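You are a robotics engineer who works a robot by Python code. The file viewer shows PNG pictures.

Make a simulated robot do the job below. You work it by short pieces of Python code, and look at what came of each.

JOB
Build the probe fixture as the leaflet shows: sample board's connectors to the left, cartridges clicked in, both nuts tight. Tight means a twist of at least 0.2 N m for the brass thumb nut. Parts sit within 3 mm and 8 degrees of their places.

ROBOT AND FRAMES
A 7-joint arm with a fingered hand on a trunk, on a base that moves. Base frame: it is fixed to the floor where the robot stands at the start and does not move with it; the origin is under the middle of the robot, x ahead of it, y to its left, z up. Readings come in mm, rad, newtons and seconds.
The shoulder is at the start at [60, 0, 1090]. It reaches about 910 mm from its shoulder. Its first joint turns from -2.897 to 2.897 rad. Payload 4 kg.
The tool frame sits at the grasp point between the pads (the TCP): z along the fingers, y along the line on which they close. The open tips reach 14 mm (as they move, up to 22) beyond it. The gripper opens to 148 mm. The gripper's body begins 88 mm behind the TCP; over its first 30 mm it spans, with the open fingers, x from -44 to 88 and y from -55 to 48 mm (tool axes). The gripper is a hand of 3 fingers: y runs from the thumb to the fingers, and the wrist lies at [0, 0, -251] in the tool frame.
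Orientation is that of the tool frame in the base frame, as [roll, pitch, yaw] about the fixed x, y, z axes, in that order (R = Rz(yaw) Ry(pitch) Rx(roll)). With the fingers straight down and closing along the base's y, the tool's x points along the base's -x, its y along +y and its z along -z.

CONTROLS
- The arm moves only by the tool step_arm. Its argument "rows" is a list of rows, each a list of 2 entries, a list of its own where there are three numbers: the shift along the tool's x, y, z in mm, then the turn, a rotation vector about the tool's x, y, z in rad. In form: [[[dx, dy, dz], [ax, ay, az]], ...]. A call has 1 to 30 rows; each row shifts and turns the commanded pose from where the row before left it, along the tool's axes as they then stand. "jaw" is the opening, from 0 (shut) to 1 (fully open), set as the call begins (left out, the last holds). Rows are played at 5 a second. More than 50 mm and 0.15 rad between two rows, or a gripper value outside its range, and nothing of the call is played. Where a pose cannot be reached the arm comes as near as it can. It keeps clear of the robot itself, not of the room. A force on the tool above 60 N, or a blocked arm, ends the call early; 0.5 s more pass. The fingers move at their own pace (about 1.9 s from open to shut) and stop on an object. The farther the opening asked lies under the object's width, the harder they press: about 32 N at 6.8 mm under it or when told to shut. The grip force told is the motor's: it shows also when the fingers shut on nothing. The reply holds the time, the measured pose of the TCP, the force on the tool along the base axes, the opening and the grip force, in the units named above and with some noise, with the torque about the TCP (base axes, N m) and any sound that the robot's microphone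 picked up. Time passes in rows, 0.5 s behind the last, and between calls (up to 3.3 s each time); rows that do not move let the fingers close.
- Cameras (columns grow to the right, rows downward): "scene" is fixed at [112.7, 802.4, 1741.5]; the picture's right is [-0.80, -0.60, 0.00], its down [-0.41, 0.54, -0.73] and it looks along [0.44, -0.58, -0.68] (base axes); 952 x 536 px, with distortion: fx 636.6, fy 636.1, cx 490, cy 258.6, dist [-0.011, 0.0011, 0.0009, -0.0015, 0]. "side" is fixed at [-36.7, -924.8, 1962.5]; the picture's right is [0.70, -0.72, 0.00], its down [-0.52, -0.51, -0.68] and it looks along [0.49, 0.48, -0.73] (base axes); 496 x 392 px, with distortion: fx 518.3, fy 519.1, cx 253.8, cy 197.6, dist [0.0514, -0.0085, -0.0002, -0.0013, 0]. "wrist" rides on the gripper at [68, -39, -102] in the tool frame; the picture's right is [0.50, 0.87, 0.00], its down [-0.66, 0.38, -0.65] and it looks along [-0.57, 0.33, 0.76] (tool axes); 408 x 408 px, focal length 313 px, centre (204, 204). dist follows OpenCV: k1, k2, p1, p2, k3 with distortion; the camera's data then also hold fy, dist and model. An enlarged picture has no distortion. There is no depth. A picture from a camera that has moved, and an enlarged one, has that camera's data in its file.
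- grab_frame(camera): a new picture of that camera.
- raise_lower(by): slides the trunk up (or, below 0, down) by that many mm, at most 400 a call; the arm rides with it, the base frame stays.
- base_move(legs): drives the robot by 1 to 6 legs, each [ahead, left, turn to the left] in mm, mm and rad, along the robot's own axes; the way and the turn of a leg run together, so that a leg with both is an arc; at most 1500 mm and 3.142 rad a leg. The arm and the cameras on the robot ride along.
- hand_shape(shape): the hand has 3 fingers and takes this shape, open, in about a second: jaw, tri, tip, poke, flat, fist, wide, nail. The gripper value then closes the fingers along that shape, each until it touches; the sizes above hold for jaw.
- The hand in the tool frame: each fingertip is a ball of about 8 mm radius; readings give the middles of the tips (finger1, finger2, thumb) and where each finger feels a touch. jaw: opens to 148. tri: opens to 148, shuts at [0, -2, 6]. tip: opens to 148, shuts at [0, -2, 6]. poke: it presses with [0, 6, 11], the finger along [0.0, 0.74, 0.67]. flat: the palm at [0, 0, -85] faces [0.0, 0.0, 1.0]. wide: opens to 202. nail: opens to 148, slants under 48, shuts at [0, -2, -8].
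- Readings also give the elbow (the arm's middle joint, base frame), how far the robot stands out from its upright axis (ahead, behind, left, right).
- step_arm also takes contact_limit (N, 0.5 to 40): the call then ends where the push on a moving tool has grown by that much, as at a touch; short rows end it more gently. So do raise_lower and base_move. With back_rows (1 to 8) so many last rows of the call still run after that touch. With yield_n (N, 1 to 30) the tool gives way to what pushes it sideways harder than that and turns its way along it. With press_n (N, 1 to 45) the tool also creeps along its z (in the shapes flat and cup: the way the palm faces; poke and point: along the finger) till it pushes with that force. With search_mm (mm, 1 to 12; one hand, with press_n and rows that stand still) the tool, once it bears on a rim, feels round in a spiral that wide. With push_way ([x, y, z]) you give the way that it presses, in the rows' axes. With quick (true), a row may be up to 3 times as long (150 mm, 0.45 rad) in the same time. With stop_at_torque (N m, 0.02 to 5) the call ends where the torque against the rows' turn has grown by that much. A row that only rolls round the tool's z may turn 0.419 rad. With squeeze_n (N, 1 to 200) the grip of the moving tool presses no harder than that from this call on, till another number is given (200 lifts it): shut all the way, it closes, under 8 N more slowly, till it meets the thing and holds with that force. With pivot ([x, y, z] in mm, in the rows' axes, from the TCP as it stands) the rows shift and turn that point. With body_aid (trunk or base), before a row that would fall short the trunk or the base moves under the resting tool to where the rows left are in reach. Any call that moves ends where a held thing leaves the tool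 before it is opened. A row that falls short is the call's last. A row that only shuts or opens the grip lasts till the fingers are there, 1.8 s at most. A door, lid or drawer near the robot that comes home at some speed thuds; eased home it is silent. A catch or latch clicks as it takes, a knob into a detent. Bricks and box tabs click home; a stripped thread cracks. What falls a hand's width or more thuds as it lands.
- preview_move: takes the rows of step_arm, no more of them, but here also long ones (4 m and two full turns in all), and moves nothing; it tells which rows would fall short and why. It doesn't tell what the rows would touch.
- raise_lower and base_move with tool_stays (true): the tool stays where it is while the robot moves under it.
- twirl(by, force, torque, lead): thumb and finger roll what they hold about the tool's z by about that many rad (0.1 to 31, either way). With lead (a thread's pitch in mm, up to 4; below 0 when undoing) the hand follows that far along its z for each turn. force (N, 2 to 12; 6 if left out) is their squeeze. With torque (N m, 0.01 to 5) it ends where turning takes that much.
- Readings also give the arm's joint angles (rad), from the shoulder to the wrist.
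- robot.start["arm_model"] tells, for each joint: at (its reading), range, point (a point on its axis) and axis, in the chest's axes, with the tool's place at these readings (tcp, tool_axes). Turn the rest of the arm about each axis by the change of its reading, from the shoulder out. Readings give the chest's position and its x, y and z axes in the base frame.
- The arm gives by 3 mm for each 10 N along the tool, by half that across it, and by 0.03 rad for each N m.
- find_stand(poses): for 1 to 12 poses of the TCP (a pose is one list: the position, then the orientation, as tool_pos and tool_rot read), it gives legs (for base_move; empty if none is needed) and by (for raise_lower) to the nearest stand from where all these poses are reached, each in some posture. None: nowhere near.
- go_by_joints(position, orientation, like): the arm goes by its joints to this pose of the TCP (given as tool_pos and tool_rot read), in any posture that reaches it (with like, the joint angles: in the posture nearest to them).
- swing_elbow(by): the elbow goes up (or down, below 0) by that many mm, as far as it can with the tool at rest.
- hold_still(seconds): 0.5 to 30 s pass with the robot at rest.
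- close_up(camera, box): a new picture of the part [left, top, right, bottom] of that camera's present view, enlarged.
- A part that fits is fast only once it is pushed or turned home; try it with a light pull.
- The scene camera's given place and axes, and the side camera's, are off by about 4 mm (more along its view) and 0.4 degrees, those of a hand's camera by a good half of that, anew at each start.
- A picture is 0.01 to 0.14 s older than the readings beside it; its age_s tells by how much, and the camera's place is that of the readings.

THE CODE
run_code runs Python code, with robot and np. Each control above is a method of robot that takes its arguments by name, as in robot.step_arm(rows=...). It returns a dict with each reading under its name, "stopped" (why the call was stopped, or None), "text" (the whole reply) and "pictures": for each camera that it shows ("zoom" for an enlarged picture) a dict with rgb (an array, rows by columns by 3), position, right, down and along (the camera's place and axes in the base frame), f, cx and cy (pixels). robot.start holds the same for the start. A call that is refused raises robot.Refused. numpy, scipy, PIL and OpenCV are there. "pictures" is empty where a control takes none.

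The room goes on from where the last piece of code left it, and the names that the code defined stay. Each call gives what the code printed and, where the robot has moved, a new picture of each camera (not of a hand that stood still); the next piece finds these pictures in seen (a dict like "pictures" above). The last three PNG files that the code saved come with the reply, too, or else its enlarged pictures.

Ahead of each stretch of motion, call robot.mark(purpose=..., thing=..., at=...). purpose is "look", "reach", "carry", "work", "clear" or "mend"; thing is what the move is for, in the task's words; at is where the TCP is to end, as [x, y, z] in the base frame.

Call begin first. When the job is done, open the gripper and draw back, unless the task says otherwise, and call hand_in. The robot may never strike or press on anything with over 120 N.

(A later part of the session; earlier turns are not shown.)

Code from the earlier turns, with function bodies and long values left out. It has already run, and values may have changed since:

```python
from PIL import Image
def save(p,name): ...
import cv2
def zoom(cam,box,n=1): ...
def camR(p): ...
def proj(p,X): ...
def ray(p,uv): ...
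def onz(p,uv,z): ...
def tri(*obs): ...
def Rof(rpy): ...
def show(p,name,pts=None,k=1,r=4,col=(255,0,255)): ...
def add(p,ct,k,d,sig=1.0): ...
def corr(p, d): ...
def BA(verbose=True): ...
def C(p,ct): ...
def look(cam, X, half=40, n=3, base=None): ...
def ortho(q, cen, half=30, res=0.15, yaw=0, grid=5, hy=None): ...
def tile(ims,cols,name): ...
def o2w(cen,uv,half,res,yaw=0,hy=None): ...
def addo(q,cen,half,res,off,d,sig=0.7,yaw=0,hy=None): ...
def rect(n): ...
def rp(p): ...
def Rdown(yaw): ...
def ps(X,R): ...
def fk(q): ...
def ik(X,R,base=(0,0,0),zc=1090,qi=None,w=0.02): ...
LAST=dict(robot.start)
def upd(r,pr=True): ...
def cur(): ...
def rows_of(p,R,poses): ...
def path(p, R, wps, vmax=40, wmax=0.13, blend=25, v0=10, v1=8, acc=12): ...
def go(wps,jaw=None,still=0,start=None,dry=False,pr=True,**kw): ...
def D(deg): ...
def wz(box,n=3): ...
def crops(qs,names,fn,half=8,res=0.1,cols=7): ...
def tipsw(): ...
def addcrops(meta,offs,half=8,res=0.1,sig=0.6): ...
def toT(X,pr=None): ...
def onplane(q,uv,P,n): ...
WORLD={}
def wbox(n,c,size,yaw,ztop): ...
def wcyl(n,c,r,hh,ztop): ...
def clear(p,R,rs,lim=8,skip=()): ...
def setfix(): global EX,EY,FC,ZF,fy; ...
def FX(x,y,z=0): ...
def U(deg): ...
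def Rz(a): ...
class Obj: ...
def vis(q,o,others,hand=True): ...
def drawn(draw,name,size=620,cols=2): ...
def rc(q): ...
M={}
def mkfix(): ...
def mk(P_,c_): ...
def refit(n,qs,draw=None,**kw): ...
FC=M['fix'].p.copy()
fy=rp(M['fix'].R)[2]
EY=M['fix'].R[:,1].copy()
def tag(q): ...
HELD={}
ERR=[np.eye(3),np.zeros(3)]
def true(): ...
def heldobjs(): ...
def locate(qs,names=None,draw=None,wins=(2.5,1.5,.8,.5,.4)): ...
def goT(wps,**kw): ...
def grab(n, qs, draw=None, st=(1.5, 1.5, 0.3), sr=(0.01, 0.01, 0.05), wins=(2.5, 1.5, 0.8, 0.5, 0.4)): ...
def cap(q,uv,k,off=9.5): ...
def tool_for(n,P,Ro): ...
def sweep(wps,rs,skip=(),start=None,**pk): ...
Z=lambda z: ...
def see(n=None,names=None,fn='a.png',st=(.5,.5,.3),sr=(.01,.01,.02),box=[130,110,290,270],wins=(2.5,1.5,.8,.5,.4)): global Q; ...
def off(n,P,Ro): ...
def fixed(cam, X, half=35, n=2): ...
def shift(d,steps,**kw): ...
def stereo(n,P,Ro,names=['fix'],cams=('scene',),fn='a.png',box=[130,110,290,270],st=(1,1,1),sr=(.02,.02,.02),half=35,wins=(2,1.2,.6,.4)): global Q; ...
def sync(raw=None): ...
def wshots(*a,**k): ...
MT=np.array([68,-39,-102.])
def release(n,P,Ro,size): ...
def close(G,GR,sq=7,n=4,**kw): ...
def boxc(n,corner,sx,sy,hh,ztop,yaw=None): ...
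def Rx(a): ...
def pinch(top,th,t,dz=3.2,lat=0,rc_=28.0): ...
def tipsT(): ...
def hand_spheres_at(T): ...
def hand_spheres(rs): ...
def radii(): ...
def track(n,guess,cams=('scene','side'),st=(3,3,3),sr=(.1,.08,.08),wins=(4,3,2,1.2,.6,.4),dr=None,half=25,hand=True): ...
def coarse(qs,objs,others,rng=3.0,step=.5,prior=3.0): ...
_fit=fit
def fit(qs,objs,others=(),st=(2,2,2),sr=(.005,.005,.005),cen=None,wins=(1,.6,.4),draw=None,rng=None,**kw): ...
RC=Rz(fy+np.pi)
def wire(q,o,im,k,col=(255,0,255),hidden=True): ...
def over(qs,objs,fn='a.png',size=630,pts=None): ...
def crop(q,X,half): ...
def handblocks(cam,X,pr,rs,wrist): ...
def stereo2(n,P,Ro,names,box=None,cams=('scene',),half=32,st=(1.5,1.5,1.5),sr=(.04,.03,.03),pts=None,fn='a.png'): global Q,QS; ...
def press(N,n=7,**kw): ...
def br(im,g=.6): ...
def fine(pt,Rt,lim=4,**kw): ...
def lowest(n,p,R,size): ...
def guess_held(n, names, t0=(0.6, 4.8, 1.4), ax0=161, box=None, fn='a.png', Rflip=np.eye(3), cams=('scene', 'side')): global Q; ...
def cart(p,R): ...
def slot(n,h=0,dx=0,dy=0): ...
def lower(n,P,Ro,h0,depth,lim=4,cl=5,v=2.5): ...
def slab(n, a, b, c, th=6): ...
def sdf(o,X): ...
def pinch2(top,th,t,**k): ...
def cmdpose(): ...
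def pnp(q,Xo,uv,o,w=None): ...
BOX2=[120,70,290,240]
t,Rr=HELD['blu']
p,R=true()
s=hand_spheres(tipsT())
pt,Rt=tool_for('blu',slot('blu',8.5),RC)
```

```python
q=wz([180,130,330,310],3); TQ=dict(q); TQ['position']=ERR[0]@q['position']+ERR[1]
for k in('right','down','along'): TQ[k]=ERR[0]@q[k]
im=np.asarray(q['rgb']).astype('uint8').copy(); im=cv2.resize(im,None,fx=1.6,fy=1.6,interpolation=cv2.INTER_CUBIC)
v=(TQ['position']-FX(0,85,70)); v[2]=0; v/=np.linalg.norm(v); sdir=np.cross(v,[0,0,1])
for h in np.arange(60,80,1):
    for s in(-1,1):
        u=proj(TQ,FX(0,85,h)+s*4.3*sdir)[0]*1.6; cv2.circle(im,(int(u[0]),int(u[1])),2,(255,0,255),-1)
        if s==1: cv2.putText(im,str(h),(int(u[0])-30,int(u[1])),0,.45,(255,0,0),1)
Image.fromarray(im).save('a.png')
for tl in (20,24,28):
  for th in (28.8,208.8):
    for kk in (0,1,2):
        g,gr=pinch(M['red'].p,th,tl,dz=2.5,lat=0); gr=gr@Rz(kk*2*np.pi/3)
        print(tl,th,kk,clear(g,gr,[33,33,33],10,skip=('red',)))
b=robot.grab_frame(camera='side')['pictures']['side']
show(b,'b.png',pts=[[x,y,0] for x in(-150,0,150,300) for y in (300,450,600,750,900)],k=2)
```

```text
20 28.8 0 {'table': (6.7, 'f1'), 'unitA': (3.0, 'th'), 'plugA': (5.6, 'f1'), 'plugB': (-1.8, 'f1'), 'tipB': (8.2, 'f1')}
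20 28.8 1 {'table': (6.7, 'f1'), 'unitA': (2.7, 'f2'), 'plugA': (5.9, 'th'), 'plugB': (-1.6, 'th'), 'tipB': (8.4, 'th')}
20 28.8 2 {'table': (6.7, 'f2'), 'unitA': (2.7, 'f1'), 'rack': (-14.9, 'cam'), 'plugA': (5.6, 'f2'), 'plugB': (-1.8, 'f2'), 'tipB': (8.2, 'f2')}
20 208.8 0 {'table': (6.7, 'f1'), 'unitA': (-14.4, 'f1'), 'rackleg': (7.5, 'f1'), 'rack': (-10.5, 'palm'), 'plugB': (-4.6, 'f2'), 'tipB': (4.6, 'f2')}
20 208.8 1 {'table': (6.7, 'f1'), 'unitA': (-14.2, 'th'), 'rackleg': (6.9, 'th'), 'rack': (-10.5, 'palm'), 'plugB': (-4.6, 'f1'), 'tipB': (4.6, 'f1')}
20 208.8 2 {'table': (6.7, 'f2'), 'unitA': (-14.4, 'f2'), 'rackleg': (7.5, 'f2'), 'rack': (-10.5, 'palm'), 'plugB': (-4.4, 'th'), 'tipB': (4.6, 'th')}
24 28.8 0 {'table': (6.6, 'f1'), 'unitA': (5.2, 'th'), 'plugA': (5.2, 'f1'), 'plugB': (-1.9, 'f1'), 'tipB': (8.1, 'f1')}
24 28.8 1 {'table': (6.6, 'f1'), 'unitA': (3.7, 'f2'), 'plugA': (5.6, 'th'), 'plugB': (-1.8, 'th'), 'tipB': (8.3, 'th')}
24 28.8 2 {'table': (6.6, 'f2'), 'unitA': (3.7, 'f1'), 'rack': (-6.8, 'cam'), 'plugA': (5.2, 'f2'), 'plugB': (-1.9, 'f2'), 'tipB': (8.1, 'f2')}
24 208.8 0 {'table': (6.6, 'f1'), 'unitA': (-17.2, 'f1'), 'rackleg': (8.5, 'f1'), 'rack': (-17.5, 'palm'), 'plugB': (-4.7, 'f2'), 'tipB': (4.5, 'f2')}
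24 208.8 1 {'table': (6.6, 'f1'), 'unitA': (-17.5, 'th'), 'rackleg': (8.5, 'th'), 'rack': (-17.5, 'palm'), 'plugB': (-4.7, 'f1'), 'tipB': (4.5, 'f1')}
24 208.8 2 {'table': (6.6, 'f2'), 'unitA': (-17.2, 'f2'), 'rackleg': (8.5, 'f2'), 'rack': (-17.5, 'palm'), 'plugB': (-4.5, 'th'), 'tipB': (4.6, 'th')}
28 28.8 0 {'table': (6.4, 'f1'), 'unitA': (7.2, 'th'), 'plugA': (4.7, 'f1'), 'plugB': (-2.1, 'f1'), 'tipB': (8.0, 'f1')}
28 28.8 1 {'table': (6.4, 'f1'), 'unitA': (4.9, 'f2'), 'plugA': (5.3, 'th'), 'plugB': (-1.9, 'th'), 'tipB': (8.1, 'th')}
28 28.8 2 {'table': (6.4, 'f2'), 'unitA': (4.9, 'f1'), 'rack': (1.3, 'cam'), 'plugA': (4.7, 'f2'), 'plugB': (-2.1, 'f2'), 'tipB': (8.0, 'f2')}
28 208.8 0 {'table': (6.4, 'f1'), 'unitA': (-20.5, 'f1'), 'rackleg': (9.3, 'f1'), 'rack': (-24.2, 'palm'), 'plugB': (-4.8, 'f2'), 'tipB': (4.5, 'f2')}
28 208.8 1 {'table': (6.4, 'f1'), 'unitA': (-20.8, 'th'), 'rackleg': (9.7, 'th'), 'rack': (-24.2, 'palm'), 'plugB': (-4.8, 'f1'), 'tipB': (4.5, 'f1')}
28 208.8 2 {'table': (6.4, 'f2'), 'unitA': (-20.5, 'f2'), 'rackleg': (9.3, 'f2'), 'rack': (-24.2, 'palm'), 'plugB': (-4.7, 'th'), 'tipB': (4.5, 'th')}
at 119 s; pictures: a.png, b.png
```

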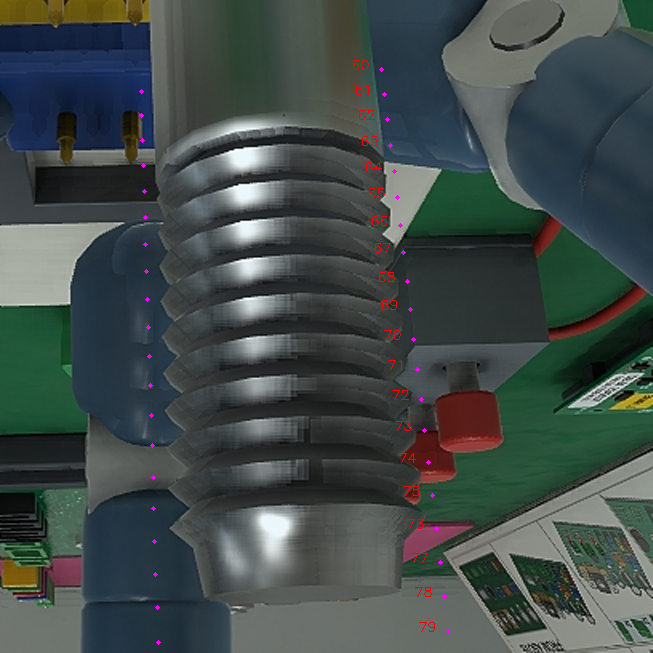

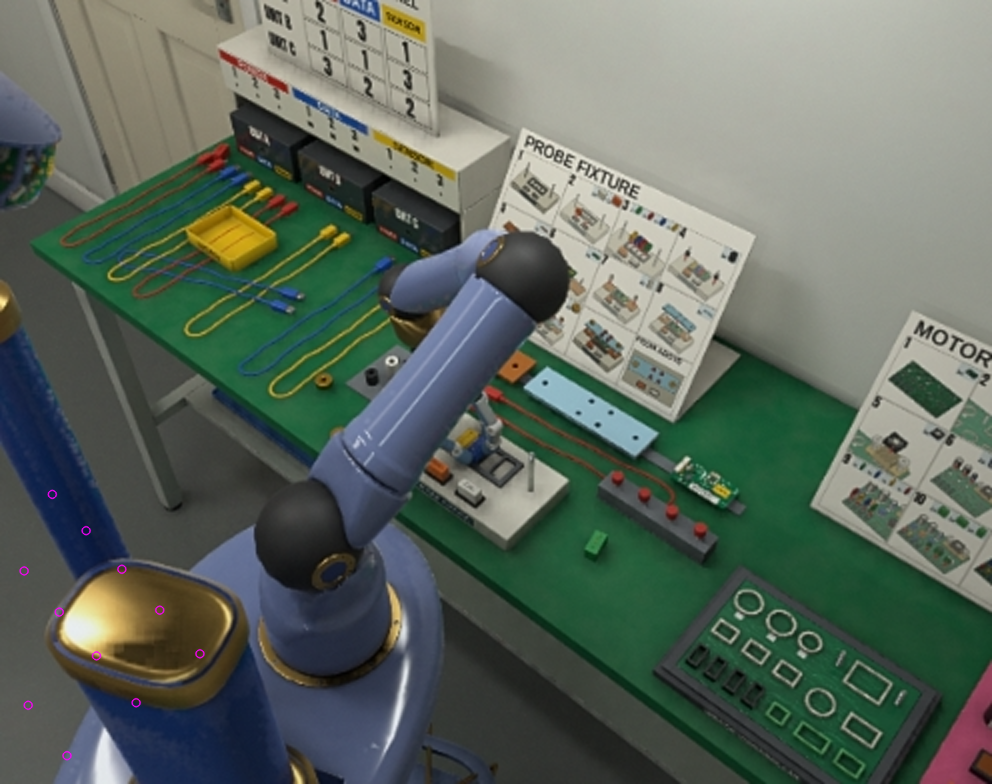

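```python
qn=np.array(LAST['joint angles']); b0=LAST['robot x, y, heading']
for lat in (0,2,3,4,5):
    g,gr=pinch(M['red'].p,28.8,25,dz=2.2,lat=lat); print(lat,clear(g,gr,[32.5]*3,10,skip=('red',)),clear(g,gr,[26]*3,10,skip=('red',)))
G,GR=pinch(M['red'].p,28.8,25,dz=2.2,lat=2)
for by in (450,480,520,560):
    bx=494-np.tan(fy)*(by+370)-272
    q,e,pts=ik(G,GR,(bx,by,.442),qi=[-2.4,-1.2,-2.1,1.2,-1.1,1.1,-.4]); print(round(bx),by,q,round(e,1),pts[3])
print(robot.find_stand(poses=[[[float(v) for v in G],[float(v) for v in rp(GR)]]])['text'])
```

```text
0 {'table': (7.0, 'f1'), 'unitA': (5.7, 'th'), 'plugA': (5.3, 'f1'), 'plugB': (-1.8, 'f1'), 'tipB': (7.9, 'f1')} {'table': (8.3, 'f1'), 'unitA': (6.5, 'th'), 'plugA': (6.2, 'f1'), 'plugB': (-1.1, 'f1'), 'tipB': (5.4, 'f1')}
2 {'table': (7.0, 'f1'), 'unitA': (6.6, 'th'), 'plugA': (3.9, 'f1'), 'plugB': (-0.2, 'f1'), 'tipB': (9.6, 'f1')} {'table': (8.3, 'f1'), 'unitA': (7.3, 'th'), 'plugA': (4.8, 'f1'), 'plugB': (0.3, 'f1'), 'tipB': (7.0, 'f1')}
3 {'table': (7.0, 'f1'), 'unitA': (7.0, 'th'), 'plugA': (3.1, 'f1'), 'plugB': (0.6, 'f1')} {'table': (8.3, 'f1'), 'unitA': (7.7, 'th'), 'plugA': (4.0, 'f1'), 'plugB': (1.0, 'f1'), 'tipB': (7.9, 'f1')}
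4 {'table': (7.0, 'f1'), 'unitA': (7.4, 'th'), 'plugA': (2.4, 'f1'), 'plugB': (1.5, 'f1')} {'table': (8.3, 'f1'), 'unitA': (8.2, 'th'), 'plugA': (3.3, 'f1'), 'plugB': (1.8, 'f1'), 'tipB': (8.7, 'f1')}
5 {'table': (7.0, 'f1'), 'unitA': (7.9, 'th'), 'plugA': (1.7, 'f1'), 'plugB': (2.3, 'f1')} {'table': (8.3, 'f1'), 'unitA': (8.6, 'th'), 'plugA': (2.6, 'f1'), 'plugB': (2.6, 'f1'), 'tipA': (9.5, 'f1'), 'tipB': (9.6, 'f1')}
171 450 [-2.81 -1.31 -2.27  0.99 -1.33  1.37 -1.08] 0.0 [ 550.53  541.15 1155.44]
169 480 [-2.74 -1.28 -2.27  1.08 -1.34  1.34 -1.07] 0.0 [ 550.55  546.11 1165.5 ]
166 520 [-2.64 -1.24 -2.28  1.17 -1.36  1.29 -1.08] 0.0 [ 547.71  555.25 1176.39]
164 560 [-2.56 -1.22 -2.28  1.24 -1.37  1.25 -1.1 ] 0.0 [ 542.42  566.78 1184.95]
Traceback (most recent call last):
  File "code104", line 9, in <module>
    print(robot.find_stand(poses=[[[float(v) for v in G],[float(v) for v in rp(GR)]]])['text'])
          ~~~~~~~~~~~~~~~~^^^^^^^^^^^^^^^^^^^^^^^^^^^^^^^^^^^^^^^^^^^^^^^^^^^^^^^^^^^^
Refused: a pose must be a list of 6 entries
at 119 s; pictures: none, as the robot has not moved
```

```python
G,GR=pinch(M['red'].p,28.8,25,dz=2.2,lat=2.5)
p,R=true(); PRE=np.array([770,-190,925.])
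first=[(p-1.2*EY+Z(.8),R),(p-1.8*EY+Z(2.5),R)]
rest=[(p-3*EY+Z(72),R),(PRE,GR)]
print(sweep(first+rest,[33,33,33]))
rows=rows_of(p,R,first+path(*first[-1],rest,v0=6,acc=10,v1=10))
print(len(rows),robot.preview_move(rows=rows)['text'])
```

```text
{'frame': (8.0, 'th'), 'yel': (7.9, 'f1')}
27 every row is in reach
fingertips at the last pose, as now bent (base frame): [[745.0, -194.0, 915.0], [776.0, -181.0, 924.0], [783.0, -213.0, 932.0]]
at 119 s; pictures: scene, wrist, side
```

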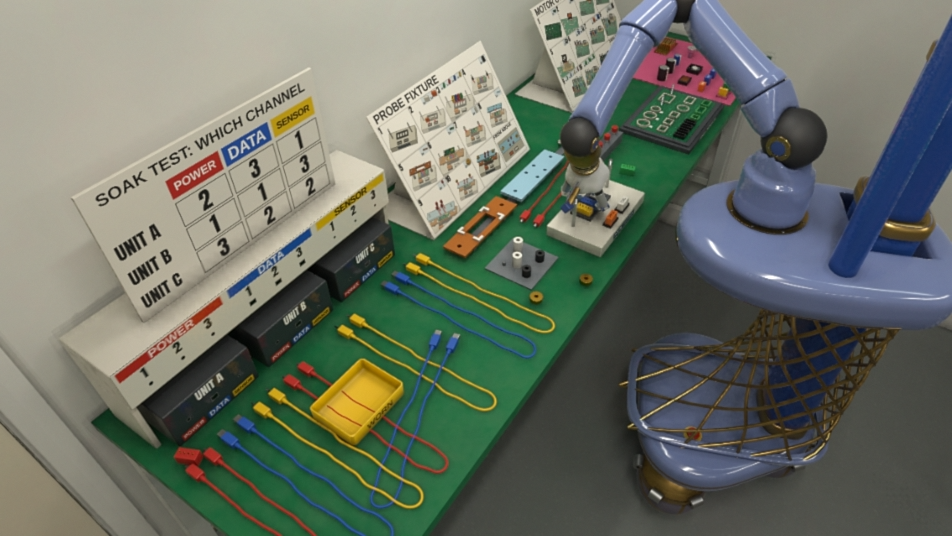

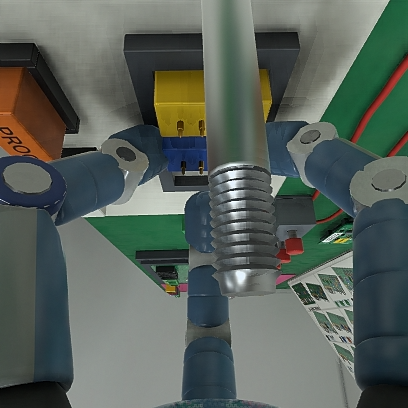

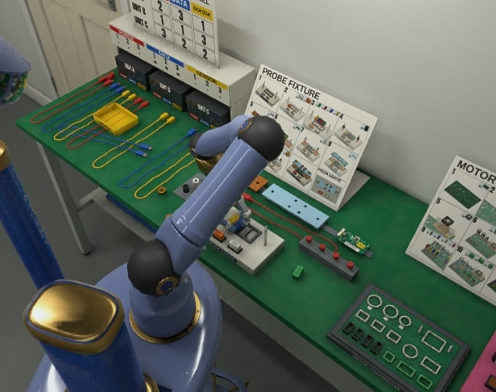

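```python
robot.mark(purpose='clear',thing='blue pin block',at=[float(v) for v in PRE])
r=upd(robot.step_arm(rows=rows_of(p,R,[(p-1.0*EY+Z(.8),R),(p-1.8*EY+Z(3),R)]),jaw=0.345))
release('blu',slot('blu'),RC,[36,18,19])
Q=wshots(([0,0,204,204],[204,0,408,204],[0,204,204,408],[204,204,408,408],BOX2)); locate(Q,['fix','yel','prog'],wins=(1,.6,.4))
dr={}; o=track('blu',(M['blu'].p,M['blu'].R),cams=('scene',),dr=dr,st=(.3,.3,2),sr=(.02,.02,.02),wins=(1.2,.6,.4)); drawn(dr,'b.png',500); print((o.p-slot('blu'))@Rz(fy))
```

```text
t 119.8 stop None pos [615.3, -246.9, 862.7] rot [2.849, 0.405, 1.056] F [0.5, -0.4, 0.0] T [-0.02, -0.03, -0.02] w 40.6 g 0.1
    {'fingertips': [[26.6, 15.0, 6.0], [-12.7, 7.0, 0.9], [0.2, -29.3, 6.4]], 'joint angles': [-2.47, -0.906, -2.114, 2.089, -1.213, 1.337, 1.997], "joints allow a turn about the tool's z of": [1.047, -5.061]}
 (pose moved since reply by [ 0.34 -1.22  1.01] )
 coarse [-0.   -1.07  1.61] 3.32 fit dt [-0.21  0.09  0.21] dr(deg) [-0.24 -0.25 -0.1 ] sd [0.03 0.05 0.04] [0.02 0.04 0.03] [(257, 294), (64, 71), (16, 16), (182, 187)]
 true [ 615.84 -247.13  861.9 ] tilt(deg) [  3.52 -28.04] yaw -112.65
 coarse [-0.    0.57  0.57] 3.12 fit dt [-0.13 -0.07  0.34] dr(deg) [-1.12  0.71  0.01] sd [0.14 0.27 0.25] [0.74 0.56 0.62] [(117, 130)]
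 track blu [ 615.99 -236.11  848.99] [   1.08   -0.78 -176.41]
[-0.1   0.51  0.91]
at 120 s; pictures: scene, wrist, side, b.png
```

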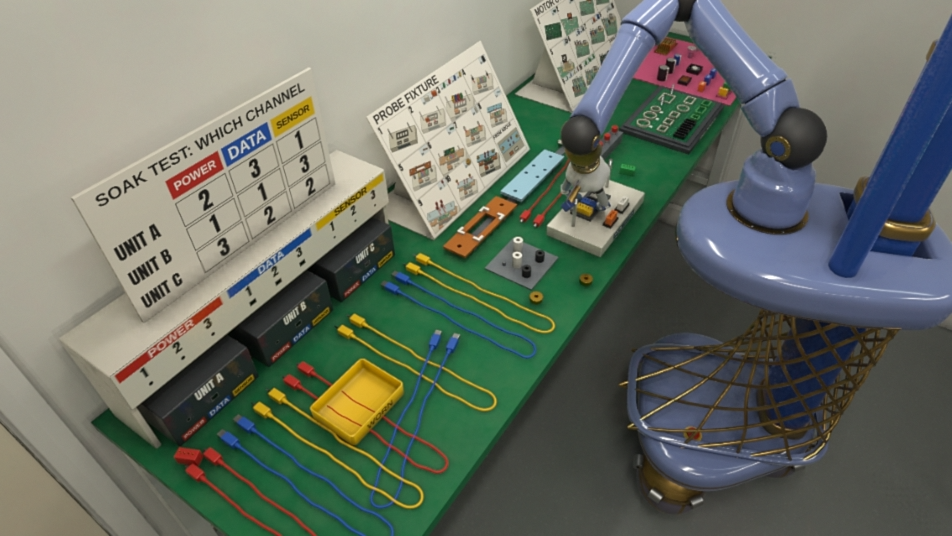

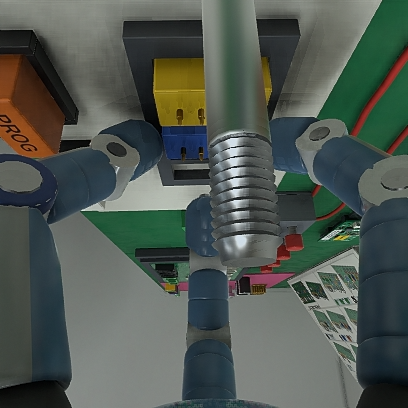

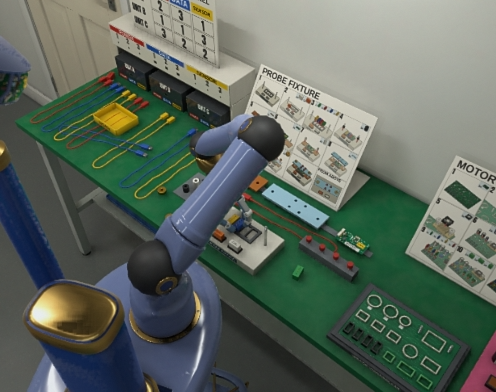

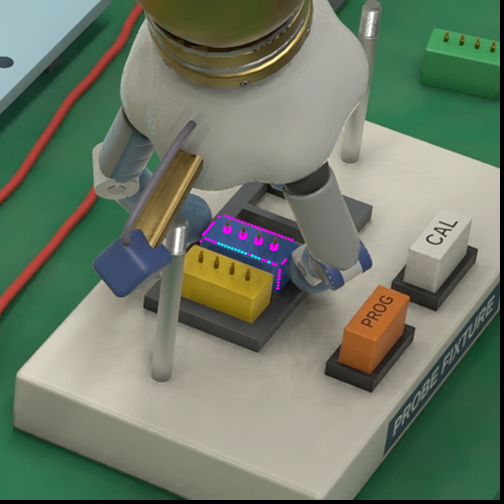

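```python
p,R=true()
r=goT([(p-1.5*EY+Z(70),R),(PRE,GR)],v0=5,acc=10,v1=10,jaw=0.33)
dr={}; o=track('blu',(M['blu'].p,M['blu'].R),dr=dr,st=(.5,.5,2),sr=(.02,.02,.02),wins=(1.2,.6,.4)); print((o.p-slot('blu'))@Rz(fy))
o=track('yel',(slot('yel'),RC),dr=dr,st=(.5,.5,2),sr=(.02,.02,.02),wins=(1.2,.6,.4)); print((o.p-slot('yel'))@Rz(fy)); drawn(dr,'b.png',400)
def legto(x,y,hd=None):
    bx,by,bh=LAST['robot x, y, heading']; d=Rz(bh).T@[x-bx,y-by,0]; return [float(d[0]),float(d[1]),0.0 if hd is None else float(hd-bh)]
print(legto(160,520))
```

```text
t 125.4 stop None pos [770.5, -189.8, 926.1] rot [-2.708, 0.0, -2.638] F [-0.8, -0.2, -0.4] T [-0.03, 0.04, -0.01] w 47.7 g 0.1
    {'fingertips': [[28.0, 17.2, 5.9], [-27.9, 15.5, 6.1], [-0.1, -33.4, 6.7]], 'joint angles': [-2.482, -1.108, -1.899, 1.576, -1.415, 1.569, -0.815], "joints allow a turn about the tool's z of": [3.84, -2.094]}
 coarse [-0.   -0.    0.57] 3.39 fit dt [0.05 0.02 0.04] dr(deg) [0.24 0.22 0.48] sd [0.06 0.06 0.08] [0.61 0.38 0.34] [(125, 148), (153, 153)]
 track blu [ 616.17 -236.59  848.7 ] [  -0.26   -0.21 -175.94]
[0.05 0.02 0.61]
 coarse [ 0.57 -0.   -0.57] 2.56 fit dt [-0.35  0.29  0.52] dr(deg) [-1.33 -0.59 -0.46] sd [0.07 0.07 0.09] [0.61 0.4  0.37] [(132, 136), (101, 149)]
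 track yel [ 614.9  -213.36  848.03] [   1.37    0.51 -176.87]
[ 0.24  0.28 -0.05]
[333.40102429720304, 831.939401036864, 0.0]
at 125 s; pictures: scene, wrist, side, b.png
```

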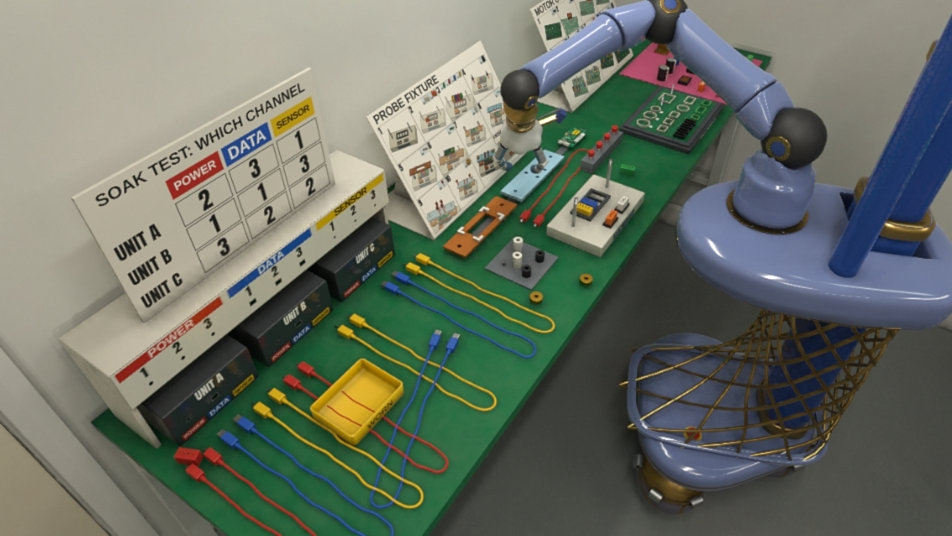

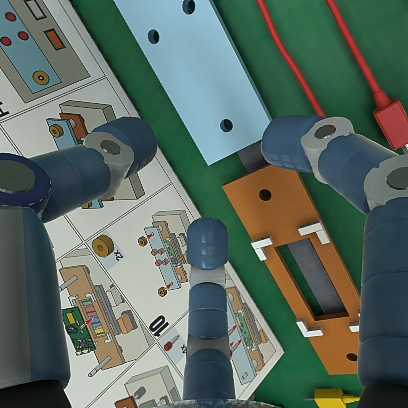

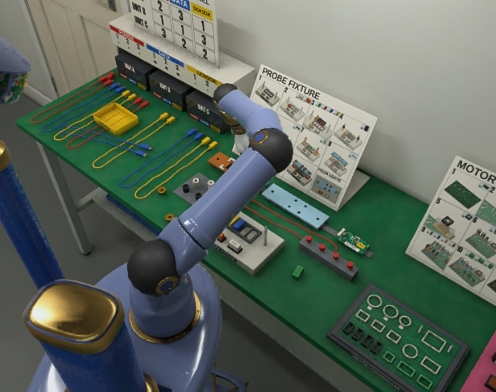

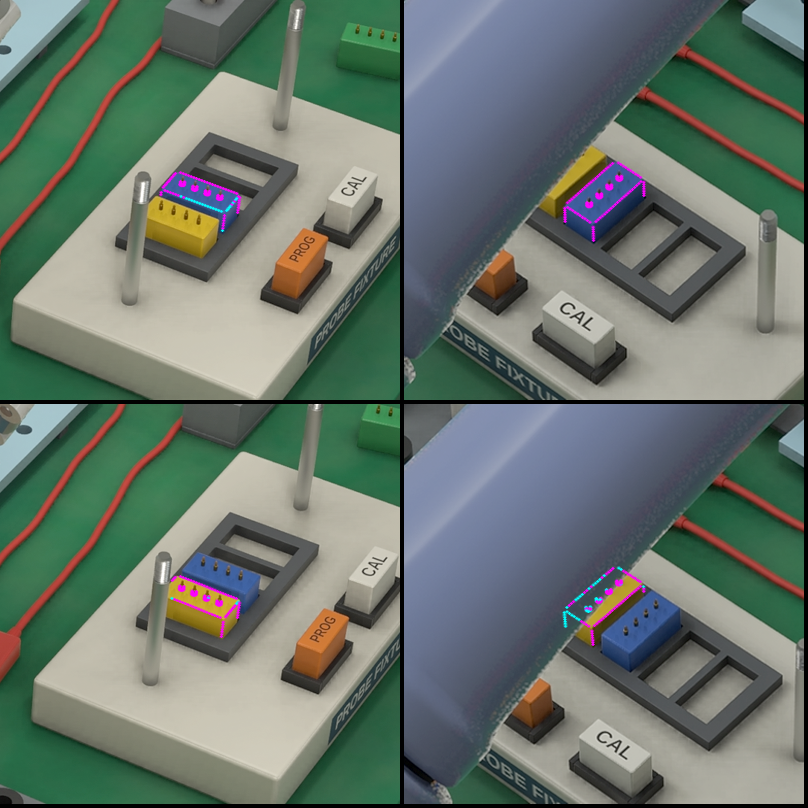

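```python
robot.mark(purpose='reach',thing='red pin block',at=[float(v) for v in G])
r=upd(robot.base_move(legs=[legto(160,520)])); print(LAST['robot x, y, heading'])
ERR[0]=np.eye(3); ERR[1]=np.zeros(3); sync()
dr={}; o=track('red',(M['red'].p,M['red'].R),dr=dr,st=(1.5,1.5,.3),sr=(.005,.005,.03),wins=(1.2,.6,.4)); drawn(dr,'b.png',500)
```

```text
t 129.9 stop None pos [712.7, 703.3, 926.0] rot [-2.705, 0.001, -2.633] F [0.4, -0.1, 0.1] T [-0.03, 0.01, 0.03] w 47.7 g 0.1
    {'fingertips': [[28.0, 17.2, 5.9], [-27.9, 15.5, 6.1], [-0.1, -33.4, 6.7]], 'joint angles': [-2.482, -1.108, -1.899, 1.578, -1.415, 1.567, -0.813]}
[162.5, 516.2, 0.446]
 (pose moved since reply by [ 0.37 -0.12  0.4 ] )
 coarse [-0.   -0.   -0.54] 3.12 fit dt [ 0.04 -0.02  0.22] dr(deg) [ 0.15  0.11 -0.2 ] sd [0.08 0.05 0.1 ] [0.23 0.24 0.32] [(104, 125), (173, 190)]
 track red [817.64 672.86 817.97] [  -0.18   -0.03 -151.42]
at 130 s; pictures: scene, wrist, side, b.png
```

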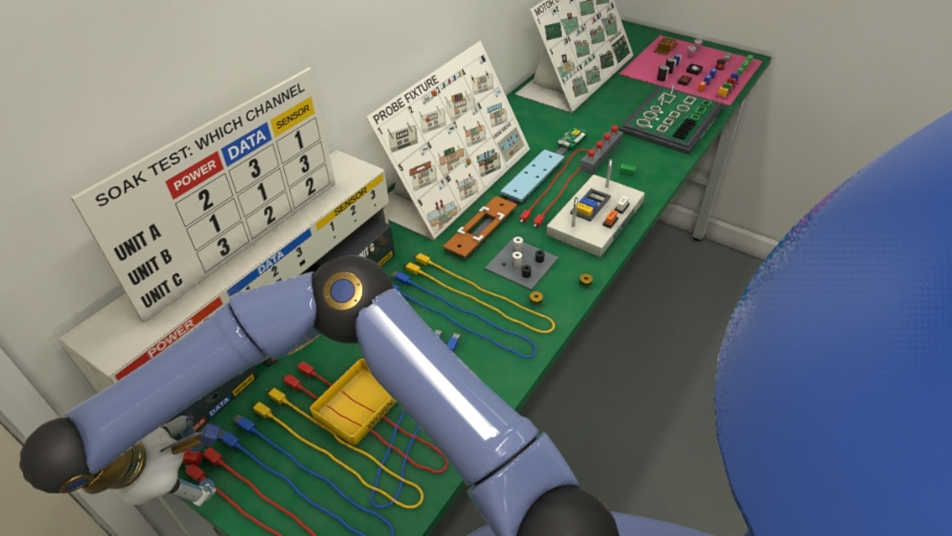

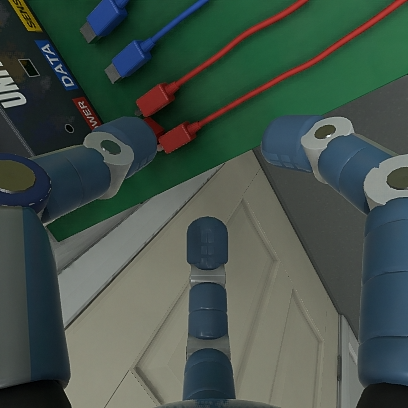

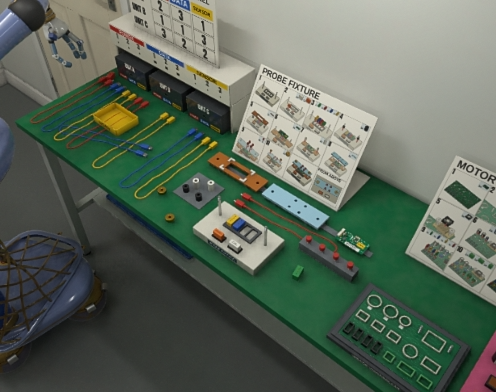

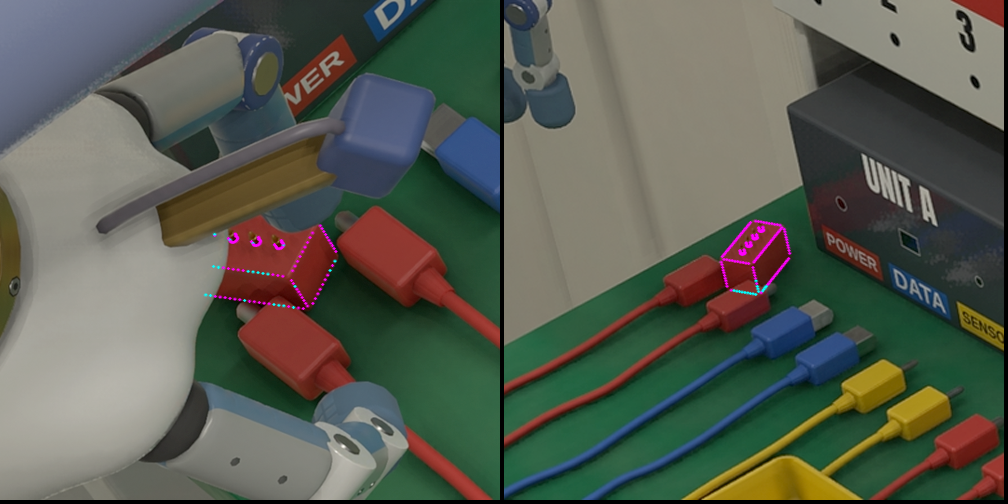

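```python
ST={}
for n,X,h in [('board',[812.5,-490.5,812],52),('fix',FC+Z(15),60),('op',[785.2,-57.16,816.5],60),('bp',[799.73,-286.74,818.5],110),('tray',[650,-25,815],60),('n1',[511,-53,808],25),('n2',[565,50,808],25),('probes',[717,-480,835],90),('grn',M['grn'].p,30)]:
    ST[n]=[look(c,X,h,4) for c in('scene','side')]
def im8(q,s=None,g=.8):
    im=np.asarray(q['rgb']).astype(float)
    if s: im=cv2.resize(im,None,fx=s/im.shape[0],fy=s/im.shape[0],interpolation=cv2.INTER_CUBIC)
    return (255*(np.clip(im,0,255)/255.)**g).astype('uint8')
def sq(im):
    c=(im.shape[1]-im.shape[0])//2; return im[:,max(c,0):max(c,0)+im.shape[0]]
tile([sq(im8(q,630)) for q in ST['board']]+[sq(im8(q,630)) for q in ST['fix']],2,'a.png')
for n in('yel','blu'):
    o=track(n,(slot(n),RC),st=(.5,.5,2),sr=(.02,.02,.02),wins=(1.2,.6,.4),hand=False); print((o.p-slot(n))@Rz(fy))
```

```text
coarse [-0.    0.57 -0.  ] 3.82 fit dt [ 0.19 -0.21  0.07] dr(deg) [-0.68 -0.47 -0.41] sd [0.06 0.06 0.07] [0.55 0.36 0.32] [(133, 137), (148, 150)]
 track yel [ 614.88 -213.29  848.16] [   0.71    0.43 -176.82]
[0.22 0.35 0.07]
 coarse [-0.   -0.    0.57] 3.59 fit dt [ 0.04  0.04 -0.05] dr(deg) [-0.27  0.09  0.34] sd [0.06 0.06 0.08] [0.62 0.37 0.34] [(129, 148), (153, 153)]
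 track blu [ 616.16 -236.57  848.6 ] [   0.27   -0.11 -176.07]
[0.04 0.03 0.52]
at 130 s; pictures: a.png
```

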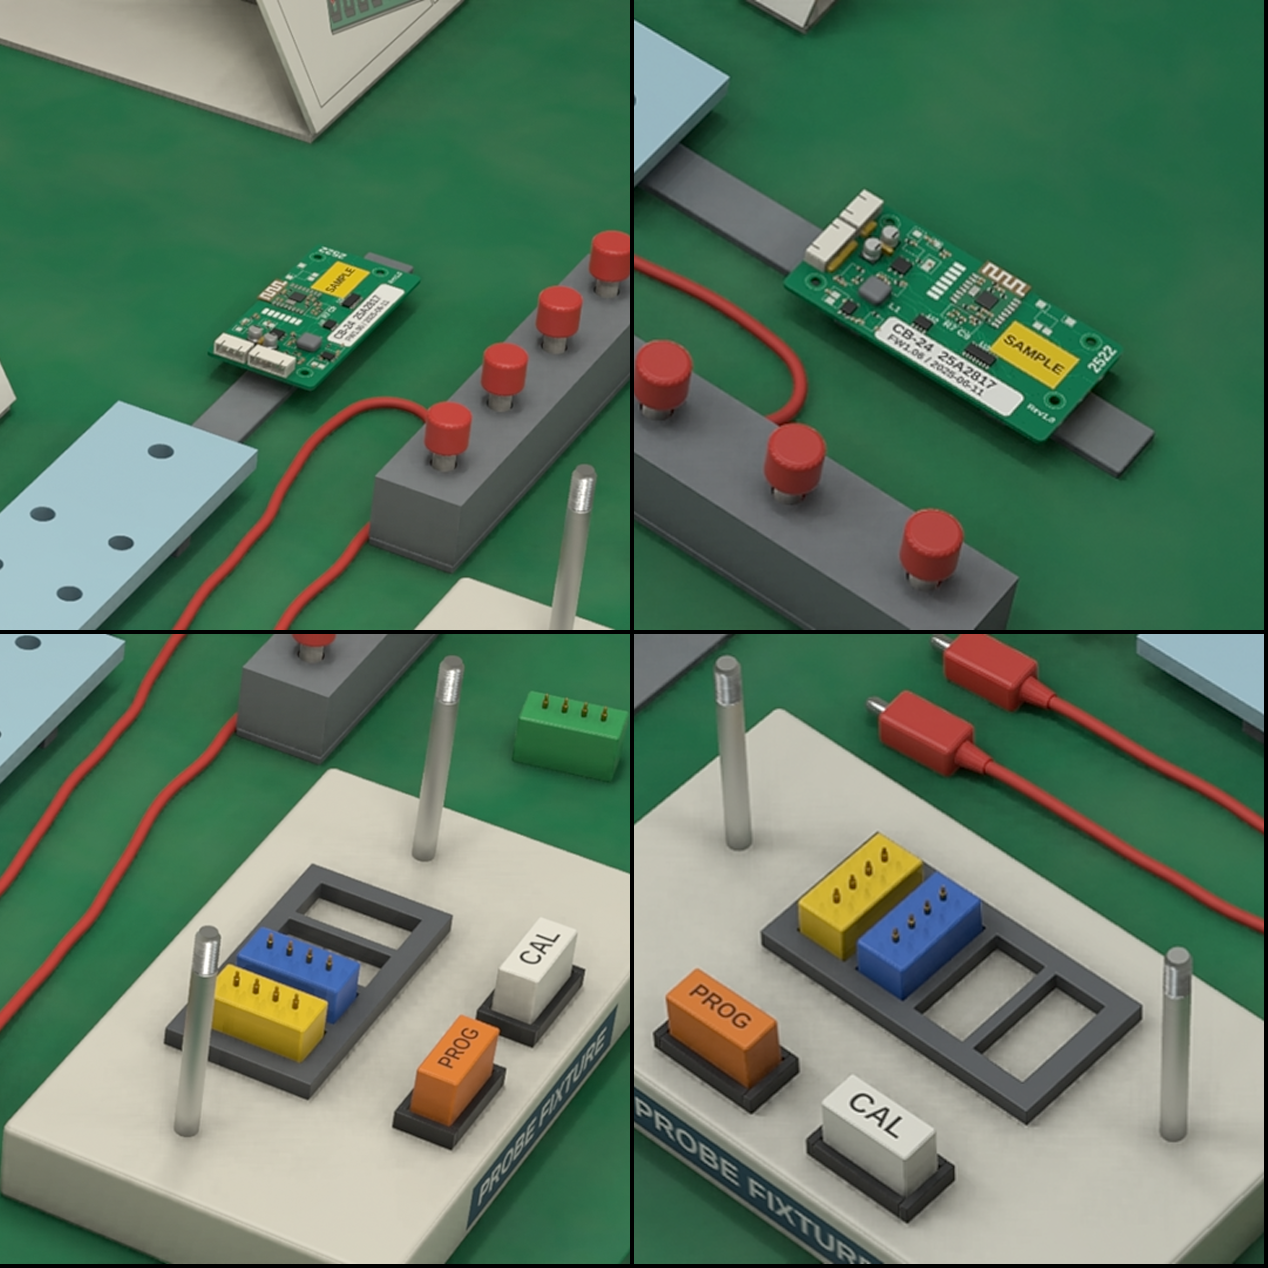

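```python
p,R=cur(); wps=[(G+[-8,4,55],GR),(G+Z(20),GR)]
print(sweep(wps+[(G,GR)],tipsT(),skip=('red',)))
rows=goT(wps,dry=True,v0=10,v1=3,acc=8,still=1)
if 'every row is in reach' in robot.preview_move(rows=rows)['text']:
    r=goT(wps,v0=10,v1=3,acc=8,still=1)
    see(None,['red'],box=[130,90,300,260])
    p,R=true(); print(((p+tipsT()@R.T)-M['red'].p)@M['red'].R, G-p, cur()[0]-p)
```

```text
{'unitA': (6.5, 'th'), 'plugA': (2.6, 'f1'), 'plugB': (0.7, 'f1'), 'table': (6.4, 'f1'), 'tipB': (10.5, 'f1')}
10 every row is in reach
fingertips at the last pose, as now bent (base frame): [[790.0, 662.0, 834.0], [840.0, 688.0, 834.0], [837.0, 636.0, 855.0]]
t 132.2 stop None pos [821.7, 663.3, 846.5] rot [-2.703, -0.003, -2.64] F [0.3, -0.4, -0.2] T [0.02, -0.01, 0.02] w 47.7 g 0.0
    {'fingertips': [[28.0, 17.2, 5.9], [-27.9, 15.5, 6.1], [-0.1, -33.4, 6.7]], 'joint angles': [-2.573, -1.332, -2.039, 1.136, -1.545, 1.456, -1.098], "joints allow a turn about the tool's z of": [4.014, -1.745]}
 (pose moved since reply by [-0.82  0.01  0.2 ] )
 coarse [-1.61 -0.54  1.61] 3.49 fit dt [-0.56 -0.55  2.05] dr(deg) [-0.07  0.35 -0.53] sd [0.19 0.15 0.41] [0.2  0.22 0.12] [(116, 116), (10, 10), (130, 130)]
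 true [823.06 664.43 843.05] tilt(deg) [ 12.32 -21.59] yaw 29.2
[[ 27.34  -2.75  11.94]
 [-28.57  -1.68  12.83]
 [ -1.1   43.11  32.91]] [ -1.67   1.56 -16.07] [-2.18 -1.11  3.64]
at 132 s; pictures: scene, wrist, side, a.png
```

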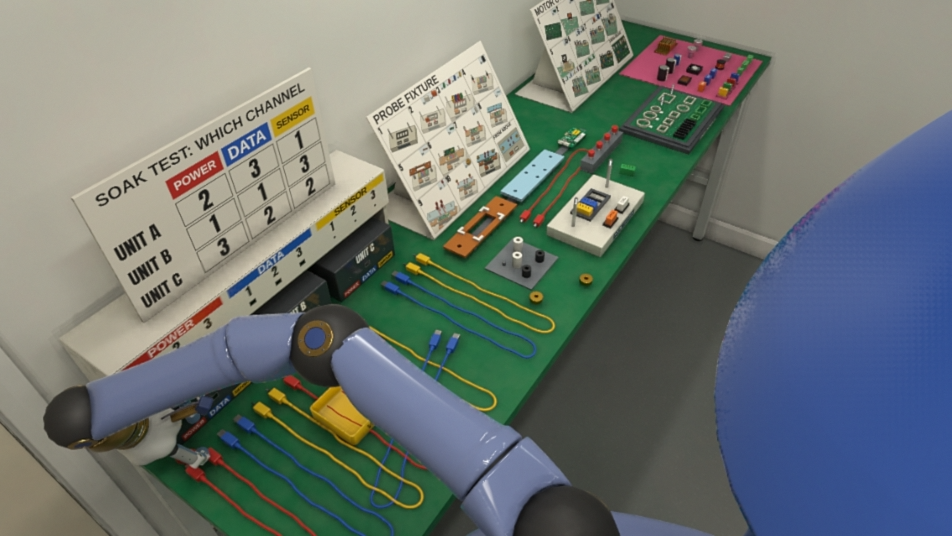

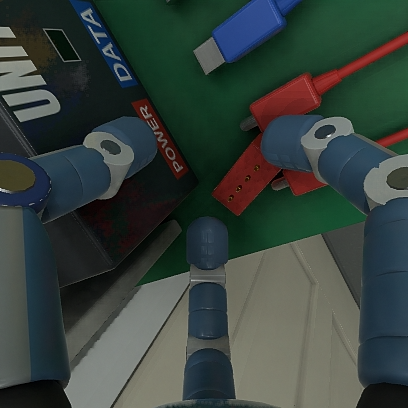

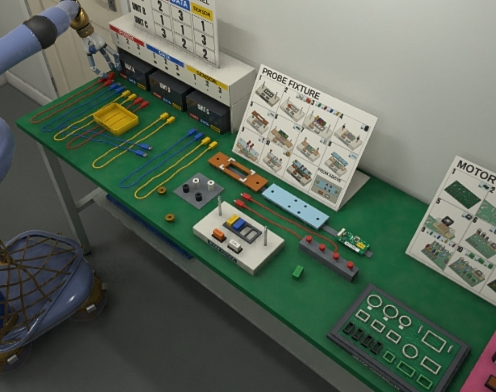

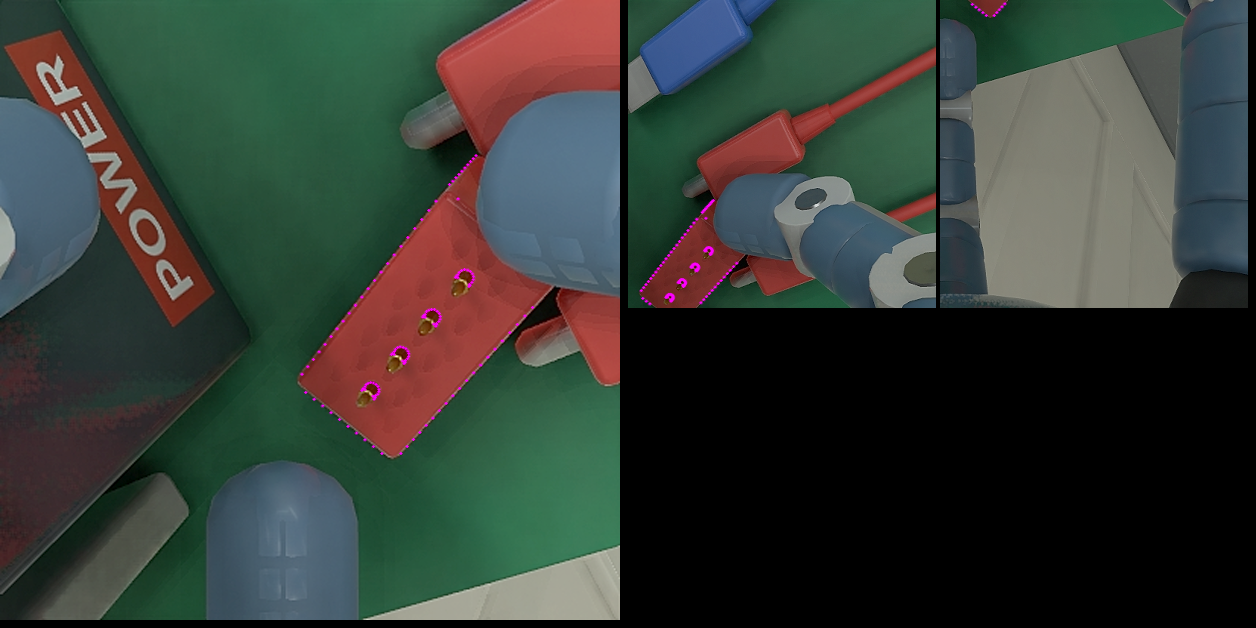

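```python
def locz(names,ez=-1.5,sz=.3,qs=None):
    pc=cur()[0]; objs=[M[n].moved(M[n].p-Z(ez),M[n].R) for n in names]
    Rd,t=_fit(qs or Q,[o.moved(o.p+d0,o.R) for o in objs],[],st=(2,2,sz),sr=(.002,.002,.004),cen=pc,wins=(1.5,1,.6,.4))
    t=t+Rd@(d0-Z(ez)); ERR[0]=Rd.T; ERR[1]=-Rd.T@t; print(' true',true()[0],'-reading',true()[0]-pc)
d0=np.array([-1.5,-.5,0]); locz(['red'],-1.5)
p,R=true(); print(((p+tipsT()@R.T)-M['red'].p)@M['red'].R)
qs=[look(c,p-Z(8),36,3) for c in('side','scene')]
ims=[]
for q in qs:
    k=630/q['rgb'].shape[0]; im=im8(q,630).copy()
    for X in p+tipsT()@R.T:
        u=proj(q,X)[0]*k; rr=8*q['f']/np.linalg.norm(X-q['position'])*k; cv2.circle(im,(int(u[0]),int(u[1])),int(rr),(255,0,255),1); cv2.circle(im,(int(u[0]),int(u[1])),2,(255,0,255),-1)
    wire(q,M['red'],im,k); ims.append(sq(im))
tile(ims,2,'a.png')
```

```text
fit dt [ 0.02 -0.13  0.37] dr(deg) [ 0.01  0.03 -0.24] sd [0.12 0.09 0.24] [0.11 0.11 0.12] [(113, 116), (10, 10), (126, 130)]
 true [822.36 663.95 844.83] -reading [ 1.48  0.63 -1.87]
[[ 28.19  -2.82  13.89]
 [-27.72  -1.48  14.47]
 [ -0.13  43.21  34.63]]
at 132 s; pictures: a.png
```

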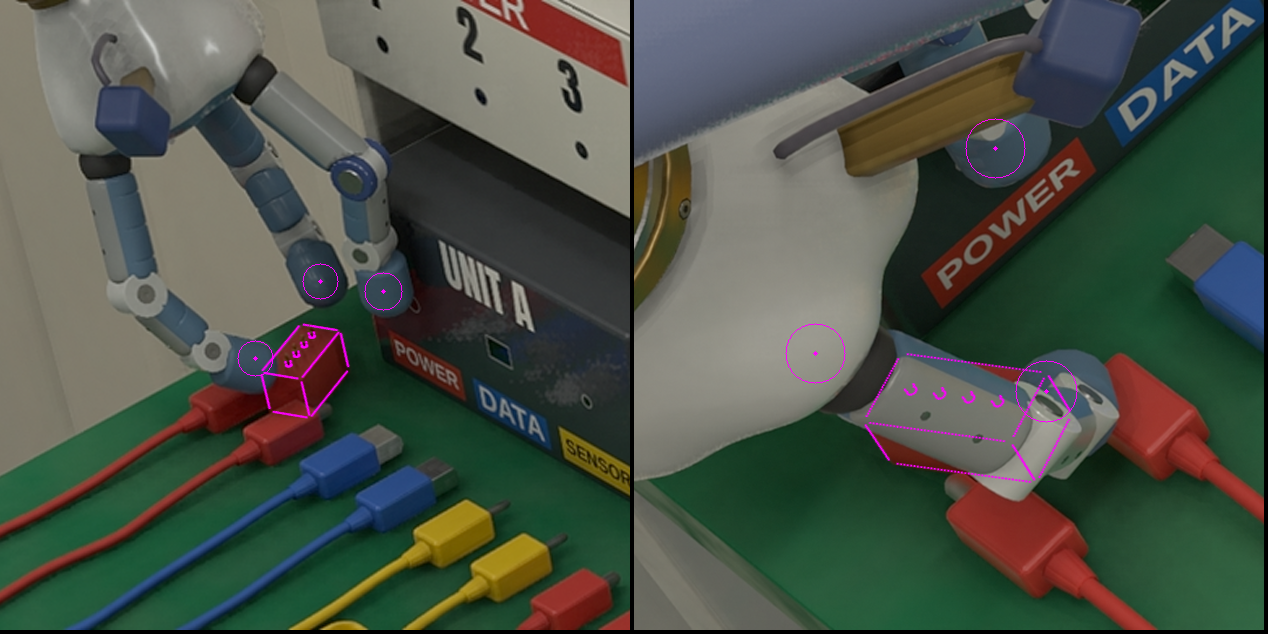

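```python
def totrue(q):
    q=dict(q); q['position']=ERR[0]@q['position']+ERR[1]
    for k in('right','down','along'): q[k]=ERR[0]@q[k]
    return q
def wobj(n):
    w=WORLD[n]; return Obj(w[1],Rz(w[3])).box([0,0,0],2*w[2])
q=totrue(wz([200,50,360,210],3))
over([q,crop(look('side',[795,665,810],30,3),np.array([795,665,810]),34)],[wobj('plugA'),wobj('plugB'),M['red']],'a.png')
```

```text
at 132 s; pictures: a.png
```

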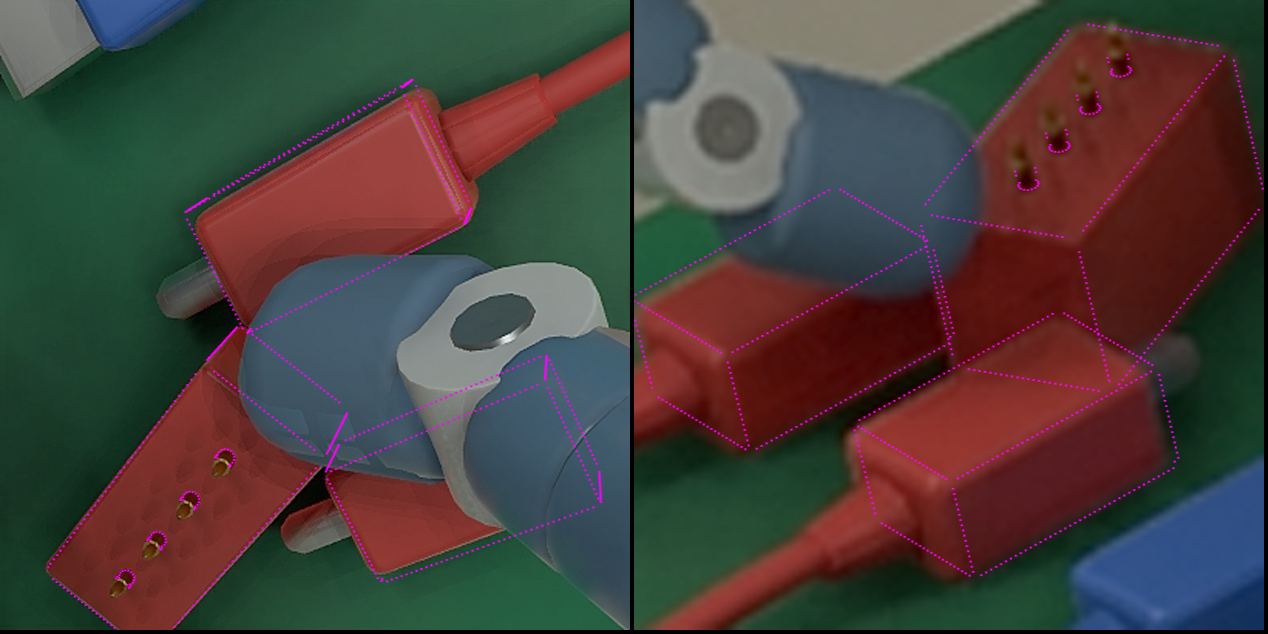

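```python
G,GR=pinch(M['red'].p,28.7,25,dz=1.9,lat=3.1); G=G+0.2*U(28.7)
r=goT([(G+Z(11),GR),(G,GR)],vmax=4,v0=4,v1=2,acc=2,blend=4,still=1,contact_limit=3)
Q=wshots(([130,90,300,260],)); d0=-ERR[1]-(ERR[0]-np.eye(3))@cur()[0]; ez=-d0[2]; d0[2]=0; locz(['red'],ez)
p,R=true(); print(((p+tipsT()@R.T)-M['red'].p)@M['red'].R, G-p)
over([totrue(Q[0]),crop(look('side',[805,668,812],30,3),np.array([805,668,812]),40)],[M['red']],'a.png')
```

```text
t 133.7 stop None pos [820.5, 666.3, 828.4] rot [-2.704, -0.001, -2.647] F [0.5, -0.2, -0.1] T [-0.01, 0.0, -0.01] w 47.7 g 0.1
    {'fingertips': [[28.0, 17.2, 5.9], [-27.9, 15.5, 6.1], [-0.1, -33.4, 6.7]], 'joint angles': [-2.588, -1.363, -2.053, 1.119, -1.557, 1.44, -1.079], "joints allow a turn about the tool's z of": [4.014, -1.92]}
 (pose moved since reply by [-0.82  0.25  1.13] )
 fit dt [-0.72 -0.44  0.44] dr(deg) [ 0.01  0.04 -0.35] sd [0.11 0.07 0.21] [0.11 0.11 0.14] [(144, 147)]
 true [821.88 667.62 827.22] -reading [ 2.2   1.07 -2.31]
[[ 26.79  -6.46  -3.63]
 [-29.11  -4.78  -3.18]
 [ -1.3   39.77  16.97]] [-0.61 -1.02  0.06]
at 134 s; pictures: scene, wrist, side, a.png
```

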